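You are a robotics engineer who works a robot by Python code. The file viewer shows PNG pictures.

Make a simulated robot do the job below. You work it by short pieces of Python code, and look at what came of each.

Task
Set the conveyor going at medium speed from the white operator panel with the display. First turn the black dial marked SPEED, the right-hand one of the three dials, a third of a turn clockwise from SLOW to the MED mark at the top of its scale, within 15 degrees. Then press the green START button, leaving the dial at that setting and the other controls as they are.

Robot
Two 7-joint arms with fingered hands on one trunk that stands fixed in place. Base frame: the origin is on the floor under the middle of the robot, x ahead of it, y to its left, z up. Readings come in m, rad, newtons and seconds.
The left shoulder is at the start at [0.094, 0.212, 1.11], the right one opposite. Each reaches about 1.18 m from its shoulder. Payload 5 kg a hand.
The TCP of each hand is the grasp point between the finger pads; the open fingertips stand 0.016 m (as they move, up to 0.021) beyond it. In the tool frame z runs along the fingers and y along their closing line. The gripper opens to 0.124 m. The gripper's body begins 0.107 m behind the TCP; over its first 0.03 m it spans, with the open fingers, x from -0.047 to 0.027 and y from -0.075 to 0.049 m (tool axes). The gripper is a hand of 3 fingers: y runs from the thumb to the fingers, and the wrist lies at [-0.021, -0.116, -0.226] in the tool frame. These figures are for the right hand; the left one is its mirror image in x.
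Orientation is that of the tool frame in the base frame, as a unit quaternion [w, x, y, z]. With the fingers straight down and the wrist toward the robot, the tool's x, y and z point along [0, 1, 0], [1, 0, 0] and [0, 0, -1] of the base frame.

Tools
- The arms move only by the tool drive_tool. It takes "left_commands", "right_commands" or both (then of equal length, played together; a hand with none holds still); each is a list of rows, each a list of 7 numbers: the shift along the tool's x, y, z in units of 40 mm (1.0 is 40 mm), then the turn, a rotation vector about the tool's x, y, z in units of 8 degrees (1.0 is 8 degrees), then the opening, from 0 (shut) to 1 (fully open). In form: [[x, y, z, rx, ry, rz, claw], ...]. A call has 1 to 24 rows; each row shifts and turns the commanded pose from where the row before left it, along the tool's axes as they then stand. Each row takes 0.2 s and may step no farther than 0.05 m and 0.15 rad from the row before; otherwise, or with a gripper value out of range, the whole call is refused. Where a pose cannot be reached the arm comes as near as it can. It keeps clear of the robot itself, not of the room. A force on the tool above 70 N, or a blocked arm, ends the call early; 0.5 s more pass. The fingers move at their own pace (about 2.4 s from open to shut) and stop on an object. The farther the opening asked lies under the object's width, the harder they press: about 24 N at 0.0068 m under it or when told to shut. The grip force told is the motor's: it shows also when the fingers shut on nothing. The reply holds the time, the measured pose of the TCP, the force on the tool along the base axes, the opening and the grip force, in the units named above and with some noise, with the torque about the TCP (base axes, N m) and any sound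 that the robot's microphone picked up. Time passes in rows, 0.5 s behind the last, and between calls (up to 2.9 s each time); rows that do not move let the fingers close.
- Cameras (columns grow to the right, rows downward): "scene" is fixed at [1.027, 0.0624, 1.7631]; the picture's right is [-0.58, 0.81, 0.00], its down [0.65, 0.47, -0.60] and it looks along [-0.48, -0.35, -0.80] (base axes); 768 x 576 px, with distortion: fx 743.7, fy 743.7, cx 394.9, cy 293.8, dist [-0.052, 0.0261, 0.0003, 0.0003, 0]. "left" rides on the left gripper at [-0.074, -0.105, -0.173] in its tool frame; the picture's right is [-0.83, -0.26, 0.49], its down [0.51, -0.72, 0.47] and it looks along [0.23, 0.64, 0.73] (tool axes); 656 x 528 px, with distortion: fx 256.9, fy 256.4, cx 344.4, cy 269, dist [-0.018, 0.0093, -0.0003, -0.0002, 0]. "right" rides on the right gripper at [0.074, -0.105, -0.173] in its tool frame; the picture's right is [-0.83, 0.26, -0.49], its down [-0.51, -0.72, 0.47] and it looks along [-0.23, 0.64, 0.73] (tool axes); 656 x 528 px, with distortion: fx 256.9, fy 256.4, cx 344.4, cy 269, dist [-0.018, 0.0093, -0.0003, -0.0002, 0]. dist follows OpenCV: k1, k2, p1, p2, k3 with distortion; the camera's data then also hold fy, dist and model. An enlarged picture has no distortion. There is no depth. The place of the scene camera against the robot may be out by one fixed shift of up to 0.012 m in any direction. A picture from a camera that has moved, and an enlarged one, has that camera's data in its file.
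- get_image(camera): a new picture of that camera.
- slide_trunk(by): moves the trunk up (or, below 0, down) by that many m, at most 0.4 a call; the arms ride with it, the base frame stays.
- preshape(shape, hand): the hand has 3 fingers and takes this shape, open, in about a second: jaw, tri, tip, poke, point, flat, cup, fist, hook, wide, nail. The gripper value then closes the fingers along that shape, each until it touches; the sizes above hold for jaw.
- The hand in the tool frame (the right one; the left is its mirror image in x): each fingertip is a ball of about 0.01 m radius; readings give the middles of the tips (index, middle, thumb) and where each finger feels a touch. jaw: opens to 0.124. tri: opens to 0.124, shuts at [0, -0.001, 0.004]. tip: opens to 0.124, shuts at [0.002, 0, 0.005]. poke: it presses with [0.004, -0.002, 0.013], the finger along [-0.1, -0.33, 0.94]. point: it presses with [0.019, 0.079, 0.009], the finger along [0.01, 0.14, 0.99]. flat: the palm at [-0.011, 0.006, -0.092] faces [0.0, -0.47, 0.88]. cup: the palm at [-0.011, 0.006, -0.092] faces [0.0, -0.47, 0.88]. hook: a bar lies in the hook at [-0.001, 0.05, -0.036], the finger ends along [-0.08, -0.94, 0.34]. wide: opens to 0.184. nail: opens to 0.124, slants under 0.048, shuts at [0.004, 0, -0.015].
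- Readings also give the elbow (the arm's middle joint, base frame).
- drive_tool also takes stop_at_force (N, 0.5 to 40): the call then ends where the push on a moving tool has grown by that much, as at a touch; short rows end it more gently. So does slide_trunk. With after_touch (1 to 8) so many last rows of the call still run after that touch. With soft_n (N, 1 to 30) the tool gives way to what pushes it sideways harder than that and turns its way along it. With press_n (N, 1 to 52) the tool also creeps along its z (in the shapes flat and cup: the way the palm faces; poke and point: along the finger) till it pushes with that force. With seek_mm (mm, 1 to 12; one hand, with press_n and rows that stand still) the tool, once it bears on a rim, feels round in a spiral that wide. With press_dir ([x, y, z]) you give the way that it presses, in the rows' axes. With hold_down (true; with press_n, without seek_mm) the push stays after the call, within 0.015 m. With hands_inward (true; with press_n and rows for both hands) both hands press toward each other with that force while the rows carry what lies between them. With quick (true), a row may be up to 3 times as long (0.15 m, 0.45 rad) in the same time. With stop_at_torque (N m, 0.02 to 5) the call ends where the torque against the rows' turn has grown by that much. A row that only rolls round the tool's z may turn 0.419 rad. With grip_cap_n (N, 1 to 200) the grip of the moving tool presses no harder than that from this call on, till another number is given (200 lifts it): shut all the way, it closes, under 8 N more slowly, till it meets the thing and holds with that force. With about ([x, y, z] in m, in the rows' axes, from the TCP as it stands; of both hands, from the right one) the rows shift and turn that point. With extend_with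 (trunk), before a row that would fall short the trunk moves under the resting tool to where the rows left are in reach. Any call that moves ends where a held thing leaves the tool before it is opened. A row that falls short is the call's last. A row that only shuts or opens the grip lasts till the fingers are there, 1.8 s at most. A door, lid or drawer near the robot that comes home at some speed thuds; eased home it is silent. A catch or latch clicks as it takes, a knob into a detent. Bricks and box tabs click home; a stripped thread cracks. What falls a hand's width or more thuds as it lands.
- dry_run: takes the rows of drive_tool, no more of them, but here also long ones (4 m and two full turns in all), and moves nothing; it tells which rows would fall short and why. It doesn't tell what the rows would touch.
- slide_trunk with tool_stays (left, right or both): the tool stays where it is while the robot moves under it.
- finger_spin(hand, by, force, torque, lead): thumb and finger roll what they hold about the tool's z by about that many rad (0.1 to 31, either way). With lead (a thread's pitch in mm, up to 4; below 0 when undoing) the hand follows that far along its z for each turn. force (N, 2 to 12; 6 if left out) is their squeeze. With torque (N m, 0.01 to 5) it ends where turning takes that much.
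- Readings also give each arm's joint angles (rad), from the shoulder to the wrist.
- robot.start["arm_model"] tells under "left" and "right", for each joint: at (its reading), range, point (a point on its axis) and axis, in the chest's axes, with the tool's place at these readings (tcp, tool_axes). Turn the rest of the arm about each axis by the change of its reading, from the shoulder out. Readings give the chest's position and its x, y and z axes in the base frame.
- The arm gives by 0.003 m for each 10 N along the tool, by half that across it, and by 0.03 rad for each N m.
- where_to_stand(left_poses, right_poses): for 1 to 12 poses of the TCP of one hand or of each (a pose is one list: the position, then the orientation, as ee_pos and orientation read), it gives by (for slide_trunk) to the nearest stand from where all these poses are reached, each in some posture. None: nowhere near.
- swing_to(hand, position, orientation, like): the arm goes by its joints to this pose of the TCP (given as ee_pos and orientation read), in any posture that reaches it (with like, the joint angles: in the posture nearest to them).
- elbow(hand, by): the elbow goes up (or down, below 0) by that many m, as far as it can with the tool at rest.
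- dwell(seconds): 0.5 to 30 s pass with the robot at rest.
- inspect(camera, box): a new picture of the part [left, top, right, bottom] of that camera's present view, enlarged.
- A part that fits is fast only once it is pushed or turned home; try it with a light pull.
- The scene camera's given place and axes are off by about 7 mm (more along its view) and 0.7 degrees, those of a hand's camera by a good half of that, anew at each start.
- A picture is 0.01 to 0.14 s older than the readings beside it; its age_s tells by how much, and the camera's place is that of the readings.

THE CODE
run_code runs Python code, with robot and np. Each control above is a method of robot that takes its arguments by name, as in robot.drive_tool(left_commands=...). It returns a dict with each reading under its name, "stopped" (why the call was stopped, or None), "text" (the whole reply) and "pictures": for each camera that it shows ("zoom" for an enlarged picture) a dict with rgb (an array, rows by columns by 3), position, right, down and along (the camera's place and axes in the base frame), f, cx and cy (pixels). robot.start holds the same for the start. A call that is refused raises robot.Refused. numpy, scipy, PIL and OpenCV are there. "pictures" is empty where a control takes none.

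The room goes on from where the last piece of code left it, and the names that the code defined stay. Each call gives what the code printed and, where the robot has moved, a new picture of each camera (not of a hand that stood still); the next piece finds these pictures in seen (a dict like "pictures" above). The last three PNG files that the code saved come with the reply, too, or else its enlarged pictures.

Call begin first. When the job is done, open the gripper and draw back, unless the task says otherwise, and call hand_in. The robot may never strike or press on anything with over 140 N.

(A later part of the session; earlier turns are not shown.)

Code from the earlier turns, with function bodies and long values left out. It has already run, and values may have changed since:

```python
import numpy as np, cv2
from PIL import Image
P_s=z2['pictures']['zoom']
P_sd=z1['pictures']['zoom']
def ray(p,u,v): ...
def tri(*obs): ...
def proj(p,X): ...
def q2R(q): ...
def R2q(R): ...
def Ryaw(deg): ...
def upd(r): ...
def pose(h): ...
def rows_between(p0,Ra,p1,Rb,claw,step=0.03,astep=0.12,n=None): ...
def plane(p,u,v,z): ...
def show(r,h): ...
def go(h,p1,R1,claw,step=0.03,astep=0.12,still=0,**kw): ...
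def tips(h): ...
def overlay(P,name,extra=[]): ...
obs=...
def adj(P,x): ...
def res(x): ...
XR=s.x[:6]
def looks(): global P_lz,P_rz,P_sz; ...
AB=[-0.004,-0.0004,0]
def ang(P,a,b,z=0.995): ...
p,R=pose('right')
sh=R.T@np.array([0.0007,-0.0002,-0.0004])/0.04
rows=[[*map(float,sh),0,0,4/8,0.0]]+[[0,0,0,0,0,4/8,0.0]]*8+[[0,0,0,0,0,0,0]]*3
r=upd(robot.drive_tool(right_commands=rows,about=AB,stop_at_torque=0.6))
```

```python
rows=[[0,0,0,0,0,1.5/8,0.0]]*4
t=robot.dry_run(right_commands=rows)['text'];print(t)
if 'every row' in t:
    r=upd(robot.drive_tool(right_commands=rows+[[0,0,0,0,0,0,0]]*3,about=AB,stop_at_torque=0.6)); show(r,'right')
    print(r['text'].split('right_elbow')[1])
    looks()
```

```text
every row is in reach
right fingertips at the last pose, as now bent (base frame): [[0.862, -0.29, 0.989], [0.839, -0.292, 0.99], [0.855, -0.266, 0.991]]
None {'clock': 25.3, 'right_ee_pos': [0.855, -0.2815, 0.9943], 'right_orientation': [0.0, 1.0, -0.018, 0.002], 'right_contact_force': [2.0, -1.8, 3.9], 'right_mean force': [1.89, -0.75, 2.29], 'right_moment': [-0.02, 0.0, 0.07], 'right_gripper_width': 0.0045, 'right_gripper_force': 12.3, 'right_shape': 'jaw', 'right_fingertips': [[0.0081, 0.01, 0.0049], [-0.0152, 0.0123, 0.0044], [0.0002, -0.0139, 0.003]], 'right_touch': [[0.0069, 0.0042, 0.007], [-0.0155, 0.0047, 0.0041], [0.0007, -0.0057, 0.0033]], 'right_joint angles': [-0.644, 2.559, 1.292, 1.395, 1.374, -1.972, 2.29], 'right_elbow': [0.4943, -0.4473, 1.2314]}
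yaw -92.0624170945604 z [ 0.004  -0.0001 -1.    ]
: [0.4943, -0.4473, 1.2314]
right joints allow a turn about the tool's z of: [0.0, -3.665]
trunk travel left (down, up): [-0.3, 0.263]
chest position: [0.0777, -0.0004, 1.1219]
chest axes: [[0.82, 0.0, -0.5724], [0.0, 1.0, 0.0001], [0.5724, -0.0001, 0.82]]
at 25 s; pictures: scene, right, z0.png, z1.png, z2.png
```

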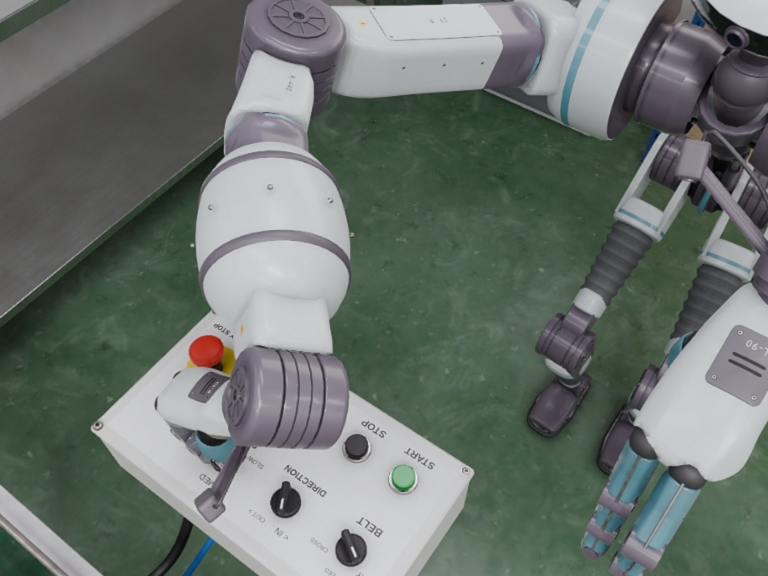

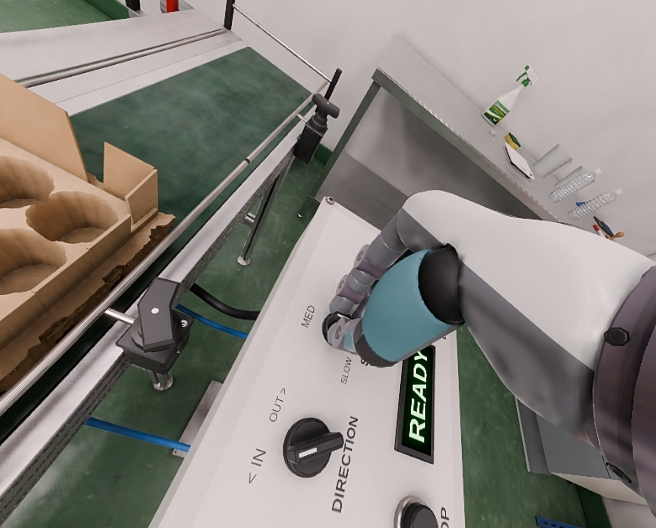

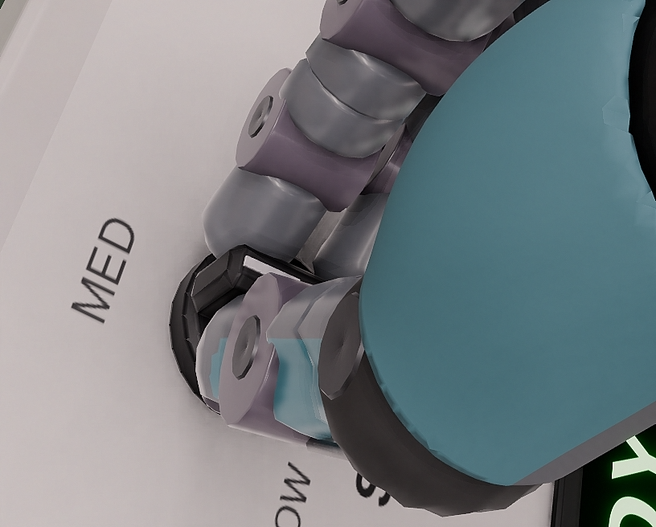

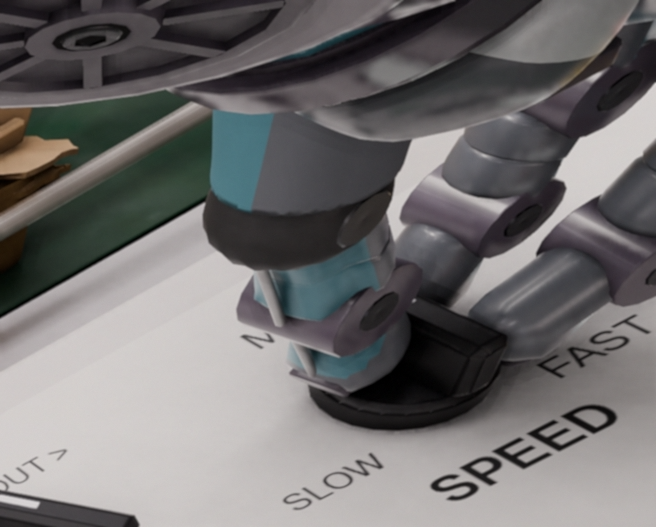

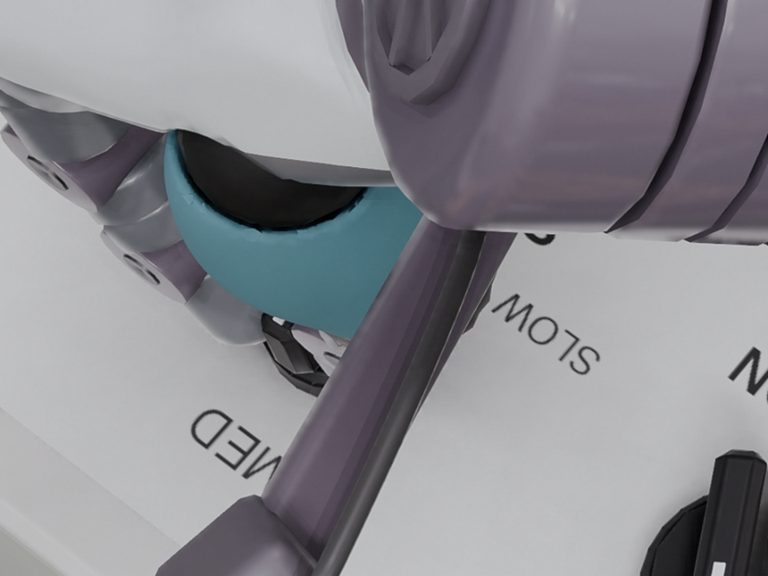

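```python
r=upd(robot.drive_tool(right_commands=[[0,0,0,0,0,0,0.4]]*4)); show(r,'right')
up=[[0,0,-0.008/0.04,0,0,-1.5/8,0.4]]*4+[[0,0,-0.015/0.04,0,0,-4/8,0.4]]*4
t=robot.dry_run(right_commands=up)['text'];print(t)
if 'every row' in t and r['right_gripper_width']>0.04:
    r=upd(robot.drive_tool(right_commands=up,stop_at_force=5)); show(r,'right')
    if r['stopped'] is None:
        r=go('right',[0.80,-0.30,1.12],Ryaw(0),0.4,step=0.02,still=2)
        c=proj(robot.get_image(camera='right')['pictures']['right'],[0.8505,-0.2795,0.985]);print(c)
        P_rz=robot.inspect(camera='right',box=[int(c[0]-45),int(c[1]-40),int(c[0]+45),int(c[1]+40)])['pictures']['zoom']
        Image.fromarray(P_rz['rgb']).save('z0.png')
        P_lz=robot.inspect(camera='left',box=[595,160,655,220])['pictures']['zoom']
        Image.fromarray(P_lz['rgb']).save('z1.png')
        P_sz=robot.inspect(camera='scene',box=[170,410,290,500])['pictures']['zoom']
        Image.fromarray(P_sz['rgb']).save('z2.png')
```

```text
None {'clock': 28.1, 'right_ee_pos': [0.8549, -0.2815, 0.9943], 'right_orientation': [0.0, 1.0, -0.018, 0.002], 'right_contact_force': [-0.1, 0.1, -0.1], 'right_mean force': [0.14, -0.18, 0.26], 'right_moment': [0.0, 0.04, 0.01], 'right_gripper_width': 0.0487, 'right_gripper_force': 0.0, 'right_shape': 'jaw', 'right_fingertips': [[0.0088, 0.0339, 0.0053], [-0.0152, 0.0355, 0.0046], [0.0001, -0.0361, 0.0034]], 'right_joint angles': [-0.642, 2.559, 1.29, 1.395, 1.375, -1.97, 2.288], 'right_elbow': [0.4943, -0.4473, 1.2314]}
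yaw -92.0624170945604 z [ 0.004  -0.0001 -1.    ]
every row is in reach
right fingertips at the last pose, as now bent (base frame): [[0.874, -0.309, 1.081], [0.852, -0.318, 1.081], [0.842, -0.246, 1.082]]
None {'clock': 32.2, 'right_ee_pos': [0.8533, -0.2794, 1.0872], 'right_orientation': [-0.001, 0.985, 0.172, 0.002], 'right_contact_force': [0.9, -0.3, -0.4], 'right_moment': [0.02, 0.04, -0.02], 'right_gripper_width': 0.0487, 'right_gripper_force': 0.0, 'right_shape': 'jaw', 'right_fingertips': [[0.0088, 0.0339, 0.0053], [-0.0152, 0.0355, 0.0046], [0.0001, -0.0361, 0.0034]], 'right_joint angles': [-0.483, 2.51, 1.251, 1.477, 1.353, -1.84, 1.92], 'right_elbow': [0.4606, -0.4708, 1.2913]}
yaw -70.1896842007679 z [ 0.0036  0.0027 -1.    ]
None {'clock': 35.0, 'right_ee_pos': [0.8009, -0.3013, 1.1202], 'right_orientation': [-0.001, 0.704, 0.71, -0.002], 'right_contact_force': [-0.3, 0.3, 0.1], 'right_mean force': [-0.11, 0.16, -0.44], 'right_moment': [-0.02, -0.01, -0.02], 'right_gripper_width': 0.0487, 'right_gripper_force': 0.0, 'right_shape': 'jaw', 'right_fingertips': [[0.0088, 0.0339, 0.0053], [-0.0152, 0.0355, 0.0046], [0.0001, -0.0361, 0.0034]], 'right_joint angles': [-0.44, 2.145, 1.381, 1.747, 1.452, -1.29, 0.766], 'right_elbow': [0.3484, -0.5944, 1.2476]}
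yaw 0.4860713356670338 z [-0.0042 -0.0014 -1.    ]
[292.4148 312.2083]
at 35 s; pictures: scene, right, z0.png, z1.png, z2.png
```

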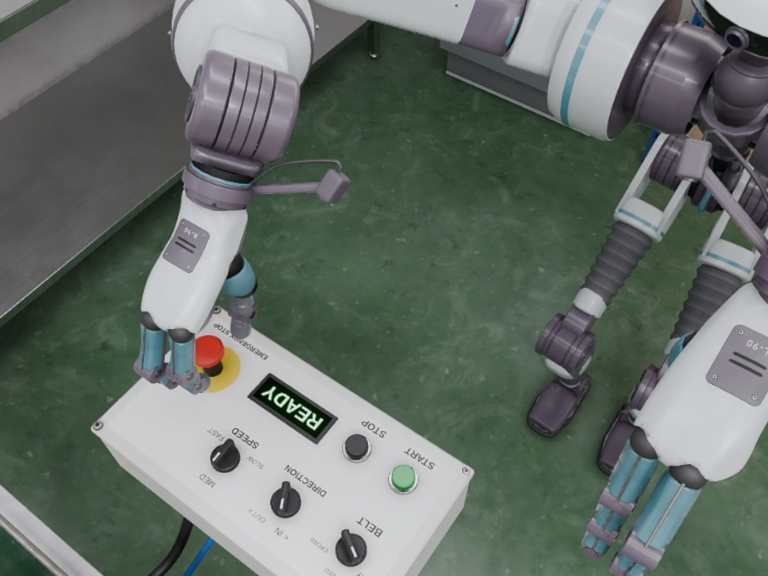

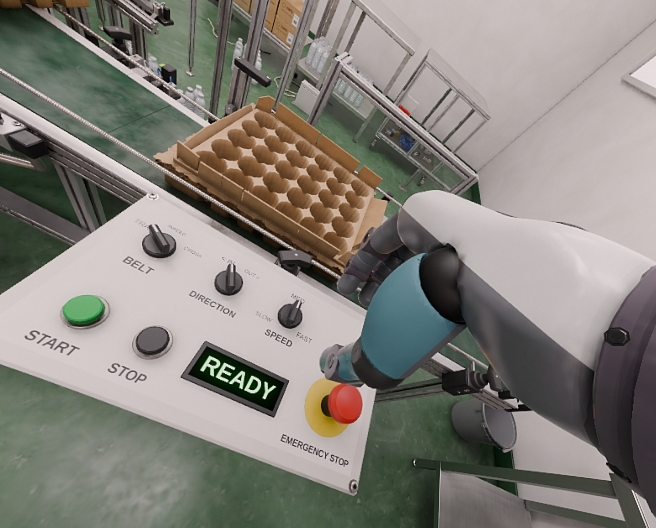

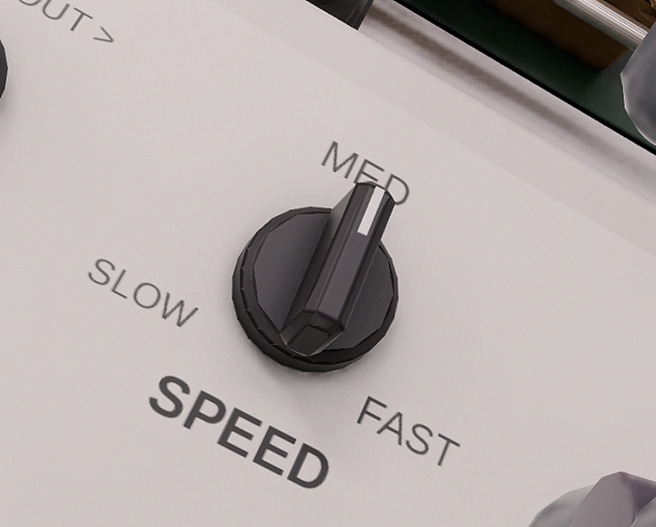

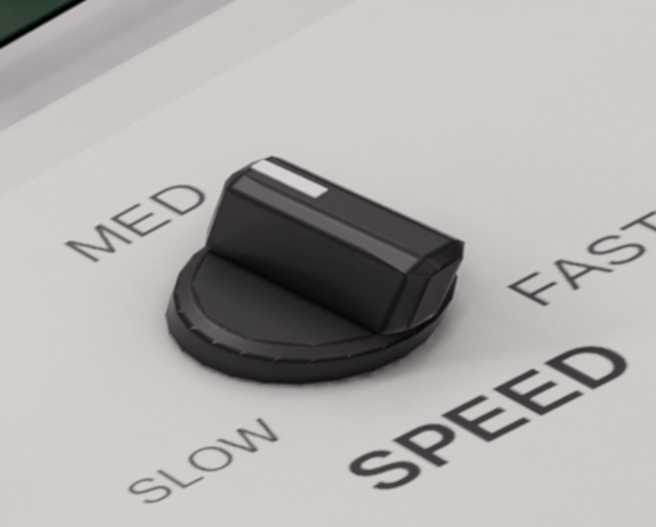

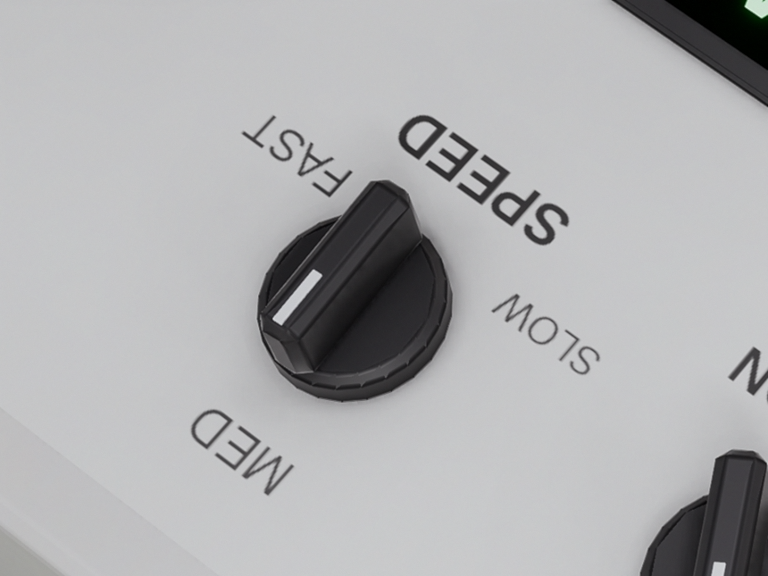

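```python
print('scene',ang(P_sz,(277,321),(385,188)),'right',ang(P_rz,(380,189),(323,313)),'left',ang(P_lz,(258,164),(444,249)))
print('label dir',ang(P_sz,(242,452),(485,181),0.971),ang(P_rz,(365,175),(238,432),0.971))
PR6=seen['right']
zg=robot.inspect(camera='right',box=[40,280,190,380])['pictures']['zoom']
Image.fromarray(zg['rgb']).save('z0.png')
r=upd(robot.preshape(shape='poke',hand='right')); show(r,'right'); print(r['text'][-900:])
```

```text
scene 4.031805885796064 right 0.7842213811064853 left 3.286660178771781
label dir 0.4449398803676572 -0.21849562225049732
None {'clock': 36.6, 'right_ee_pos': [0.8007, -0.3015, 1.12], 'right_orientation': [-0.001, 0.704, 0.71, -0.001], 'right_contact_force': [-1.0, -0.1, 0.5], 'right_moment': [-0.02, 0.04, 0.01], 'right_gripper_width': 0.0, 'right_gripper_force': 0.0, 'right_shape': 'poke', 'right_fingertips': [[0.0044, 0.0067, 0.005], [-0.0128, -0.0045, -0.0504], [0.0143, -0.0008, -0.0451]], 'right_joint angles': [-0.44, 2.145, 1.381, 1.749, 1.452, -1.29, 0.766], 'right_elbow': [0.3484, -0.5944, 1.2476]}
yaw 0.4862422935831455 z [-0.0028 -0.     -1.    ]
moment: [0.01, -0.01, -0.01]
left_gripper_width: 0.1234
left_gripper_force: 0.1
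left_shape: jaw
left_fingertips: [[-0.0097, 0.0716, 0.0039], [0.0161, 0.0711, 0.005], [0.0001, -0.0721, 0.0022]]
left_joint angles: [2.264, 0.552, -0.859, 1.775, 1.143, -2.011, 0.951]
left_elbow: [0.511, 0.4382, 1.168]
right_ee_pos: [0.8007, -0.3015, 1.12]
right_orientation: [-0.001, 0.704, 0.71, -0.001]
right_contact_force: [-1.0, -0.1, 0.5]
right_moment: [-0.02, 0.04, 0.01]
right_gripper_width: 0.0
right_gripper_force: 0.0
right_shape: poke
right_fingertips: [[0.0044, 0.0067, 0.005], [-0.0128, -0.0045, -0.0504], [0.0143, -0.0008, -0.0451]]
right_joint angles: [-0.44, 2.145, 1.381, 1.749, 1.452, -1.29, 0.766]
right_elbow: [0.3484, -0.5944, 1.2476]
trunk travel left (down, up): [-0.301, 0.262]
chest position: [0.0777, 0.0001, 1.1214]
chest axes: [[0.8197, 0.0, -0.5728], [0.0, 1.0, 0.0], [0.5728, 0.0, 0.8197]]
at 37 s; pictures: scene, right, z0.png
```

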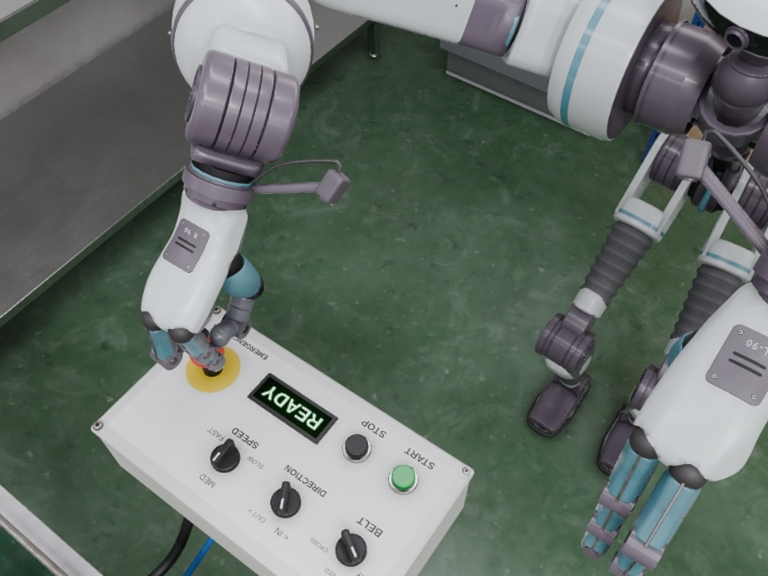

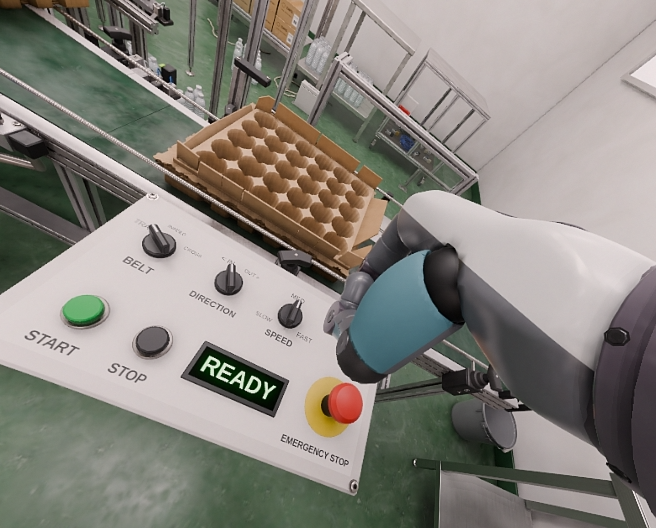

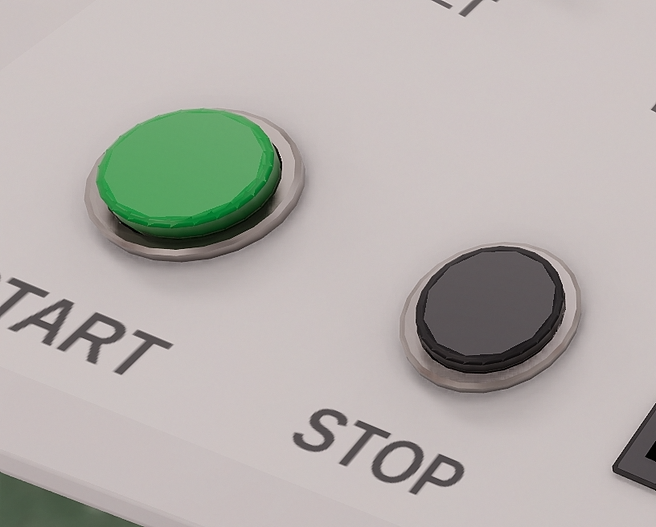

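```python
G,e=tri(*[(adj(P,XR),u,v) for P,u,v in obs['green']+[(zg,186,164)]]);print(G,e,plane(adj(zg,XR),186,164,0.982))
R0_=Ryaw(0); off=R0_@np.array([0.0044,0.003,0.014])
r=go('right',[G[0]-off[0],G[1]-off[1],1.09],R0_,1.0,step=0.025,still=1)
r=go('right',[G[0]-off[0],G[1]-off[1],1.02],R0_,1.0,step=0.012,still=2)
P_rz=robot.inspect(camera='right',box=[270,280,400,390])['pictures']['zoom']
overlay(P_rz,'z0.png',[G])
P_lz=robot.inspect(camera='left',box=[500,230,620,340])['pictures']['zoom']
Image.fromarray(P_lz['rgb']).save('z1.png')
P_sz=robot.inspect(camera='scene',box=[320,410,480,530])['pictures']['zoom']
Image.fromarray(P_sz['rgb']).save('z2.png')
```

```text
[ 0.7547 -0.1022  0.9849] [0.0016, 0.0007, 0.0012, 0.0011] [ 0.7548 -0.1022  0.982 ]
None {'clock': 39.1, 'right_ee_pos': [0.7532, -0.107, 1.0895], 'right_orientation': [0.001, 0.708, 0.707, -0.001], 'right_contact_force': [-0.3, -0.4, -0.9], 'right_moment': [-0.01, -0.02, -0.01], 'right_gripper_width': 0.0, 'right_gripper_force': 0.0, 'right_shape': 'poke', 'right_fingertips': [[0.0039, 0.0004, 0.0042], [-0.0124, -0.0039, -0.0558], [0.0094, -0.0044, -0.0493]], 'right_joint angles': [-0.442, 2.388, 1.379, 1.922, 1.382, -1.346, 1.201], 'right_elbow': [0.4233, -0.5143, 1.2871]}
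yaw -0.08098325867211674 z [-0.     -0.0028 -1.    ]
None {'clock': 40.9, 'right_ee_pos': [0.7494, -0.1046, 1.0207], 'right_orientation': [0.001, 0.708, 0.707, -0.002], 'right_contact_force': [0.1, -0.5, -0.1], 'right_mean force': [0.17, 0.08, -0.04], 'right_moment': [0.0, 0.01, 0.06], 'right_gripper_width': 0.0, 'right_gripper_force': 0.1, 'right_shape': 'poke', 'right_fingertips': [[0.0039, 0.0004, 0.0042], [-0.0124, -0.0039, -0.0558], [0.0094, -0.0044, -0.0493]], 'right_joint angles': [-0.522, 2.374, 1.325, 1.984, 1.271, -1.285, 1.279], 'right_elbow': [0.435, -0.5196, 1.2618]}
yaw -0.08115479226874629 z [-0.0014 -0.0042 -1.    ]
at 41 s; pictures: scene, right, z0.png, z1.png, z2.png
```

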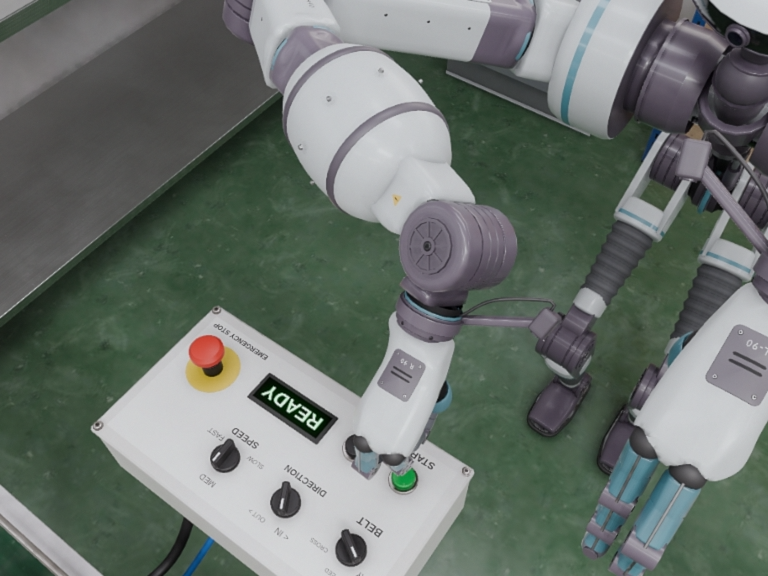

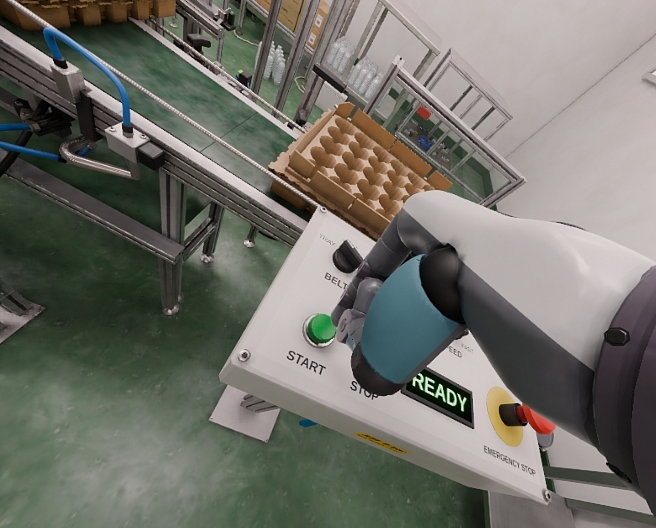

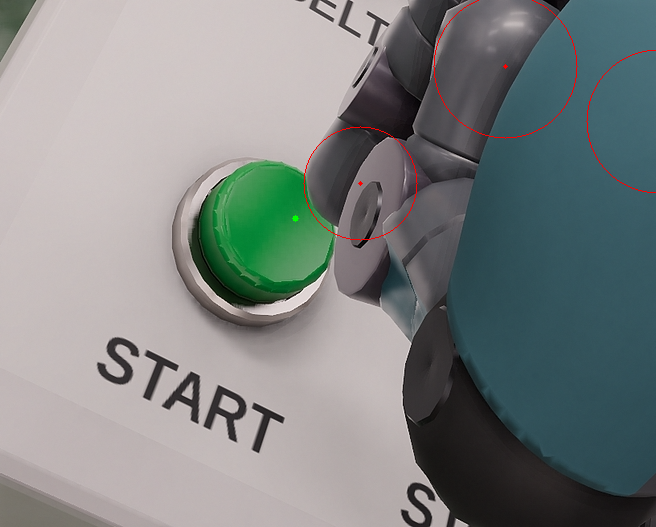

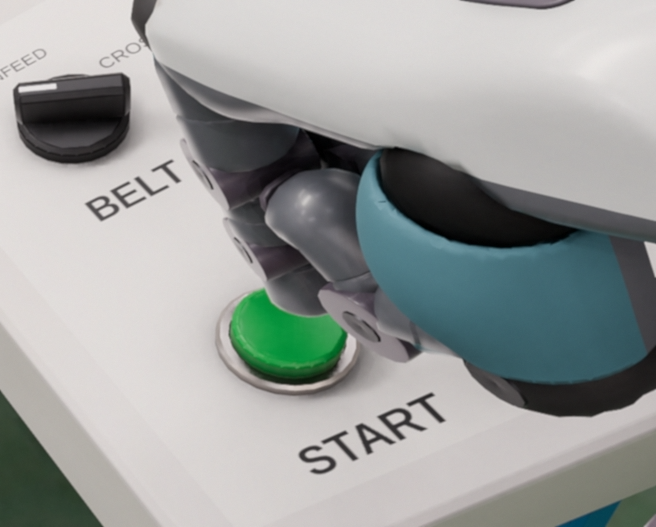

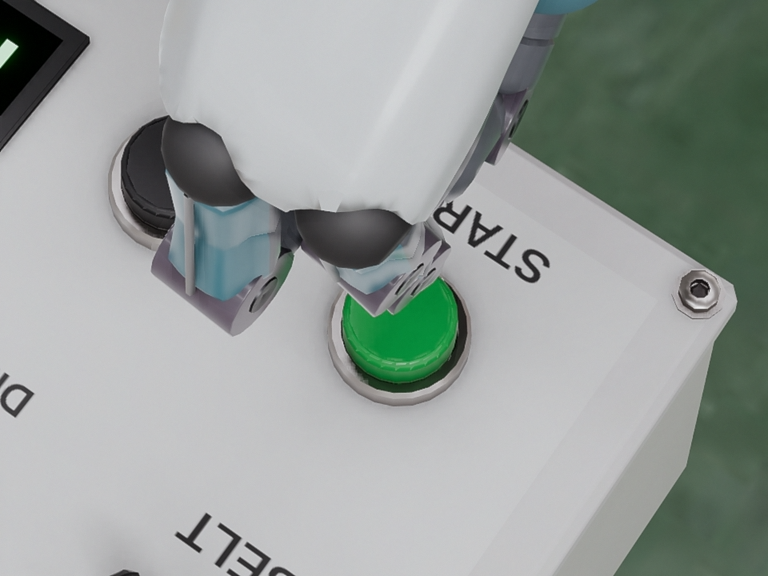

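```python
print(plane(adj(P_rz,XR),274,222,0.983))
r=go('right',[0.7545,-0.1035,1.006],R0_,1.0,step=0.006,still=2)
rows=[[0,0,0.0015/0.04,0,0,0,1.0]]*16
r=upd(robot.drive_tool(right_commands=rows,stop_at_force=8)); show(r,'right'); print(r['text'].split('right_elbow')[1])
P_rz=robot.inspect(camera='right',box=[270,280,500,440])['pictures']['zoom']
Image.fromarray(P_rz['rgb']).save('z0.png')
P_lz=robot.inspect(camera='left',box=[500,230,620,340])['pictures']['zoom']
Image.fromarray(P_lz['rgb']).save('z1.png')
```

```text
[ 0.754  -0.0998  0.983 ]
None {'clock': 42.0, 'right_ee_pos': [0.7554, -0.1038, 1.0052], 'right_orientation': [0.0, 0.708, 0.706, 0.002], 'right_contact_force': [0.2, 0.0, -0.6], 'right_mean force': [-0.01, 0.08, 0.0], 'right_moment': [-0.02, 0.0, -0.02], 'right_gripper_width': 0.0, 'right_gripper_force': 0.0, 'right_shape': 'poke', 'right_fingertips': [[0.0039, 0.0004, 0.0042], [-0.0124, -0.0039, -0.0558], [0.0094, -0.0044, -0.0493]], 'right_joint angles': [-0.538, 2.375, 1.321, 1.981, 1.246, -1.271, 1.288], 'right_elbow': [0.4354, -0.5163, 1.2517]}
yaw -0.16231055593668625 z [ 0.0028  0.0028 -1.    ]
stopped in row 12 (right hand): the force on the tool changed by as much as was asked; the commanded pose now lies on the row's line, as far along as the tool got {'clock': 44.9, 'right_ee_pos': [0.7579, -0.1048, 0.9956], 'right_orientation': [0.0, 0.708, 0.706, 0.003], 'right_contact_force': [0.5, -0.9, 3.4], 'right_moment': [0.03, -0.01, 0.0], 'right_gripper_width': 0.0, 'right_gripper_force': 0.1, 'right_shape': 'poke', 'right_fingertips': [[0.0057, 0.0017, 0.0038], [-0.0124, -0.0039, -0.0558], [0.0094, -0.0044, -0.0493]], 'right_touch': [[0.0086, 0.0037, 0.0151], None, None], 'right_joint angles': [-0.545, 2.377, 1.307, 1.984, 1.23, -1.257, 1.3], 'right_elbow':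 [0.4363, -0.5186, 1.2511]}
yaw -0.1625971196465621 z [ 0.0042  0.0042 -1.    ]
heard: click
: [0.4363, -0.5186, 1.2511]
right joints allow a turn about the tool's z of: [0.698, -2.269]
trunk travel left (down, up): [-0.298, 0.265]
chest position: [0.078, -0.0002, 1.1199]
chest axes: [[0.8188, 0.0, -0.5741], [0.0, 1.0, 0.0001], [0.5741, -0.0001, 0.8188]]
heard: click
stopped in row 12 (right hand): the force on the tool changed by as much as was asked; the commanded pose now lies on the row's line, as far along as the tool got
at 45 s; pictures: scene, right, z0.png, z1.png
```

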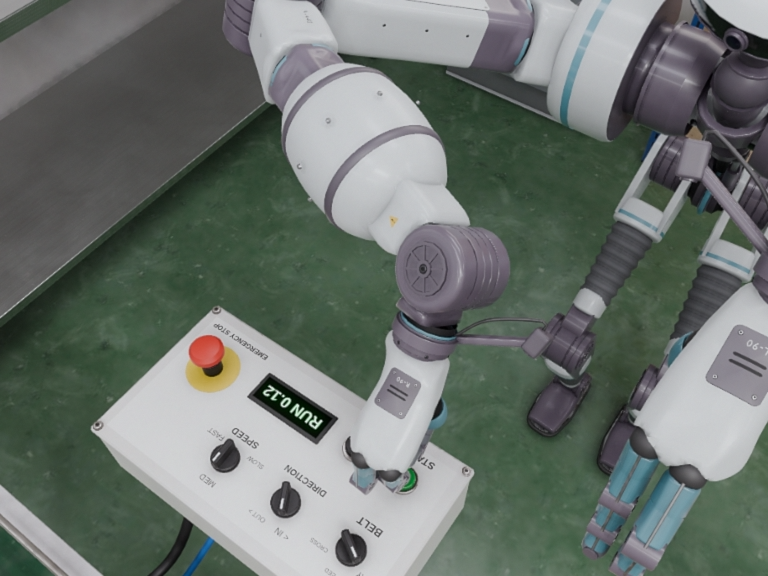

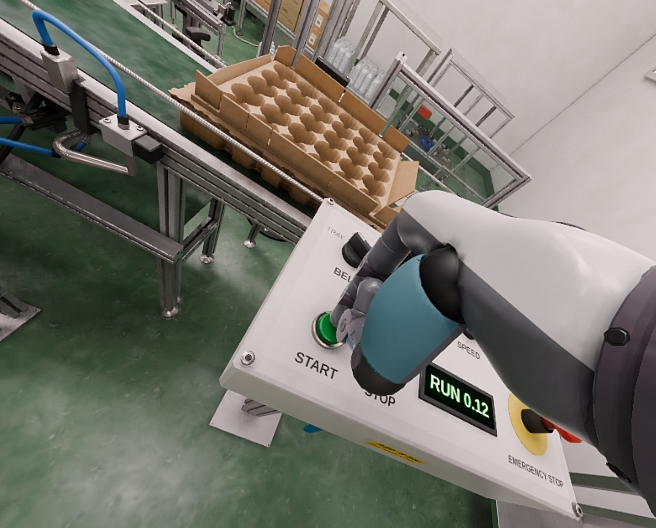

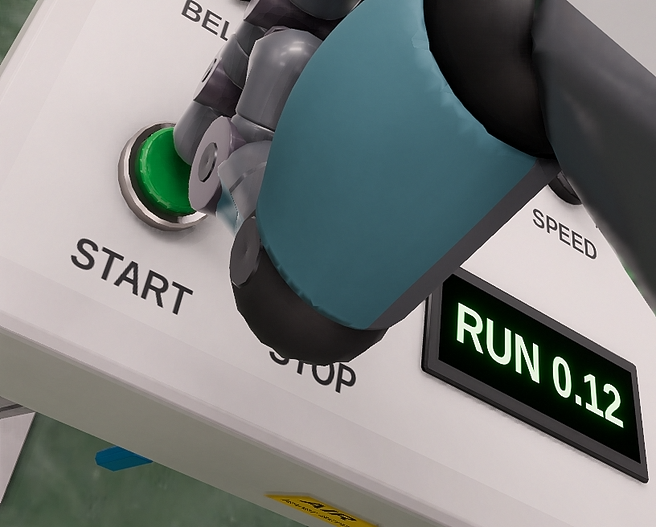

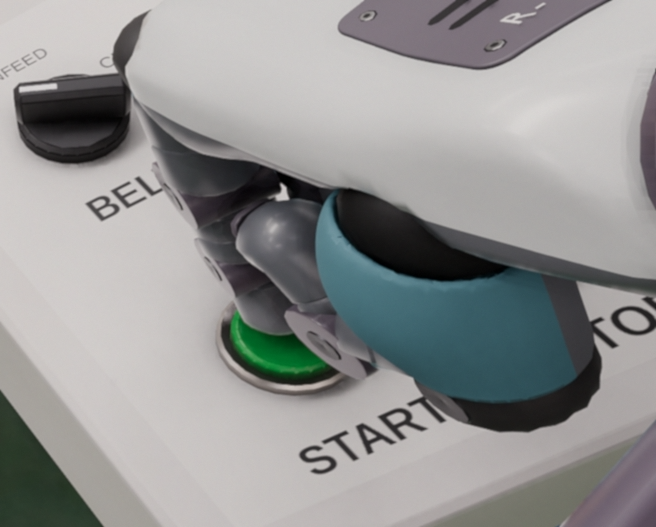

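```python
p,R=pose('right')
r=go('right',[p[0],p[1],1.10],R0_,1.0,step=0.02)
r=go('right',[0.65,-0.42,1.22],R0_,1.0,step=0.03)
r=upd(robot.preshape(shape='jaw',hand='right')); show(r,'right')
P_sz=robot.inspect(camera='scene',box=[170,410,290,500])['pictures']['zoom']
Image.fromarray(P_sz['rgb']).save('z0.png')
P_s2=robot.inspect(camera='scene',box=[80,290,480,576])['pictures']['zoom']
Image.fromarray(P_s2['rgb']).save('z1.png')
Image.fromarray(np.abs(P_s2['rgb'].astype(int)-P_s['rgb']).clip(0,85).astype(np.uint8)*3).save('z2.png')
```

```text
None {'clock': 49.8, 'right_ee_pos': [0.7574, -0.1039, 1.0985], 'right_orientation': [-0.002, 0.707, 0.707, -0.002], 'right_contact_force': [0.1, 0.9, 0.1], 'right_moment': [-0.02, 0.0, -0.01], 'right_gripper_width': 0.0, 'right_gripper_force': 0.1, 'right_shape': 'poke', 'right_fingertips': [[0.005, 0.0003, 0.0039], [-0.0124, -0.0039, -0.0558], [0.0086, -0.004, -0.0501]], 'right_joint angles': [-0.438, 2.398, 1.381, 1.901, 1.395, -1.346, 1.185], 'right_elbow': [0.4233, -0.5063, 1.2914]}
yaw 0.0 z [-0.0057  0.     -1.    ]
None {'clock': 52.7, 'right_ee_pos': [0.6514, -0.4198, 1.2193], 'right_orientation': [-0.001, 0.706, 0.708, 0.004], 'right_contact_force': [-1.3, -0.3, -0.2], 'right_moment': [-0.01, 0.0, 0.03], 'right_gripper_width': 0.0, 'right_gripper_force': 0.0, 'right_shape': 'poke', 'right_fingertips': [[0.005, 0.0003, 0.0039], [-0.0124, -0.0039, -0.0558], [0.0086, -0.004, -0.0501]], 'right_joint angles': [-0.227, 1.852, 1.473, 1.888, 1.592, -1.545, 0.597], 'right_elbow': [0.221, -0.6615, 1.2175]}
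yaw 0.16122032361727118 z [ 0.0042  0.0071 -1.    ]
None {'clock': 53.6, 'right_ee_pos': [0.6502, -0.4202, 1.219], 'right_orientation': [-0.001, 0.706, 0.708, 0.002], 'right_contact_force': [1.1, -0.5, 0.4], 'right_moment': [-0.01, 0.01, -0.02], 'right_gripper_width': 0.1127, 'right_gripper_force': 0.0, 'right_shape': 'jaw', 'right_fingertips': [[0.0087, 0.068, 0.0053], [-0.0153, 0.0621, 0.0054], [0.0011, -0.067, 0.003]], 'right_joint angles': [-0.227, 1.854, 1.471, 1.888, 1.592, -1.546, 0.599], 'right_elbow': [0.2232, -0.6608, 1.2203]}
yaw 0.1619087189008668 z [ 0.0014  0.0042 -1.    ]
at 54 s; pictures: scene, right, z0.png, z1.png, z2.png
```

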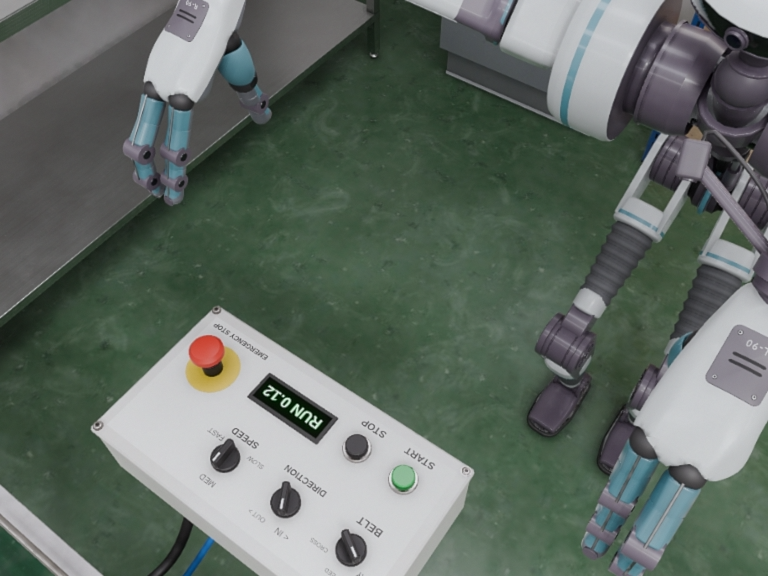

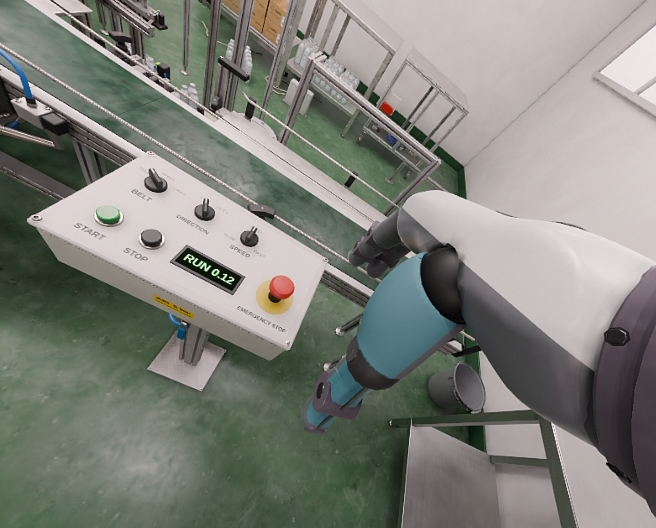

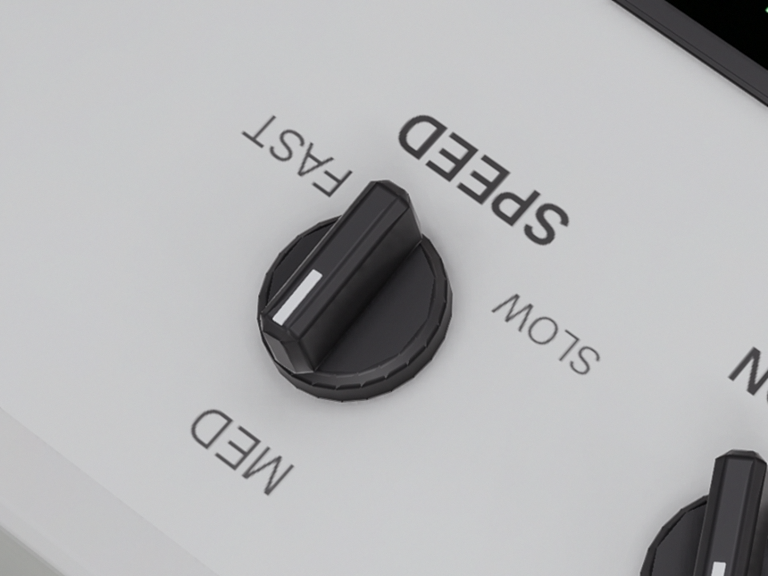

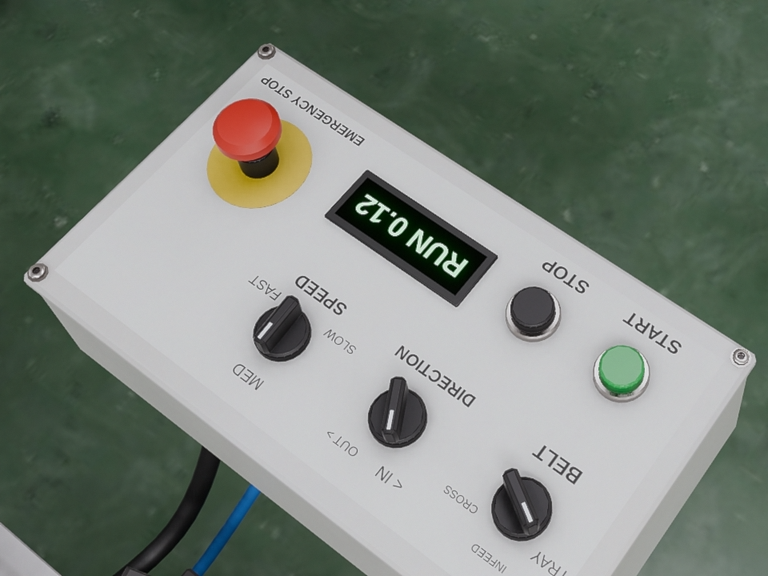

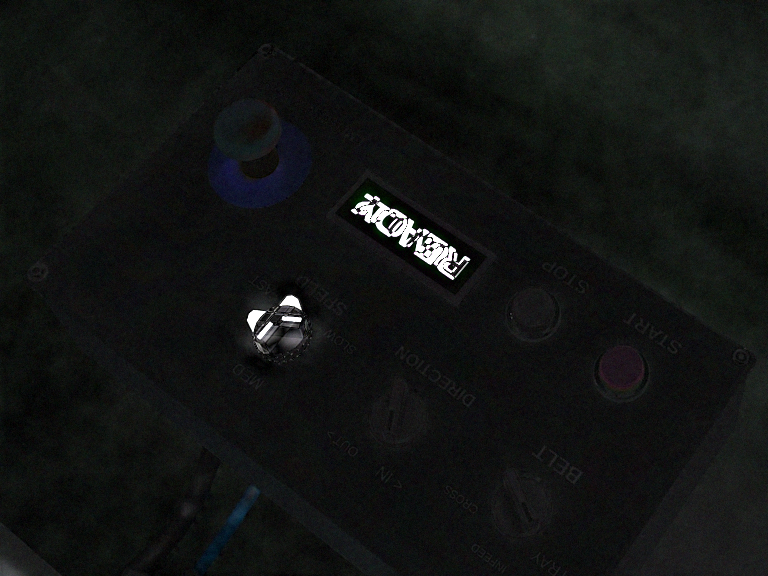

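Request:
hand_in()

```text
Handed in.
```

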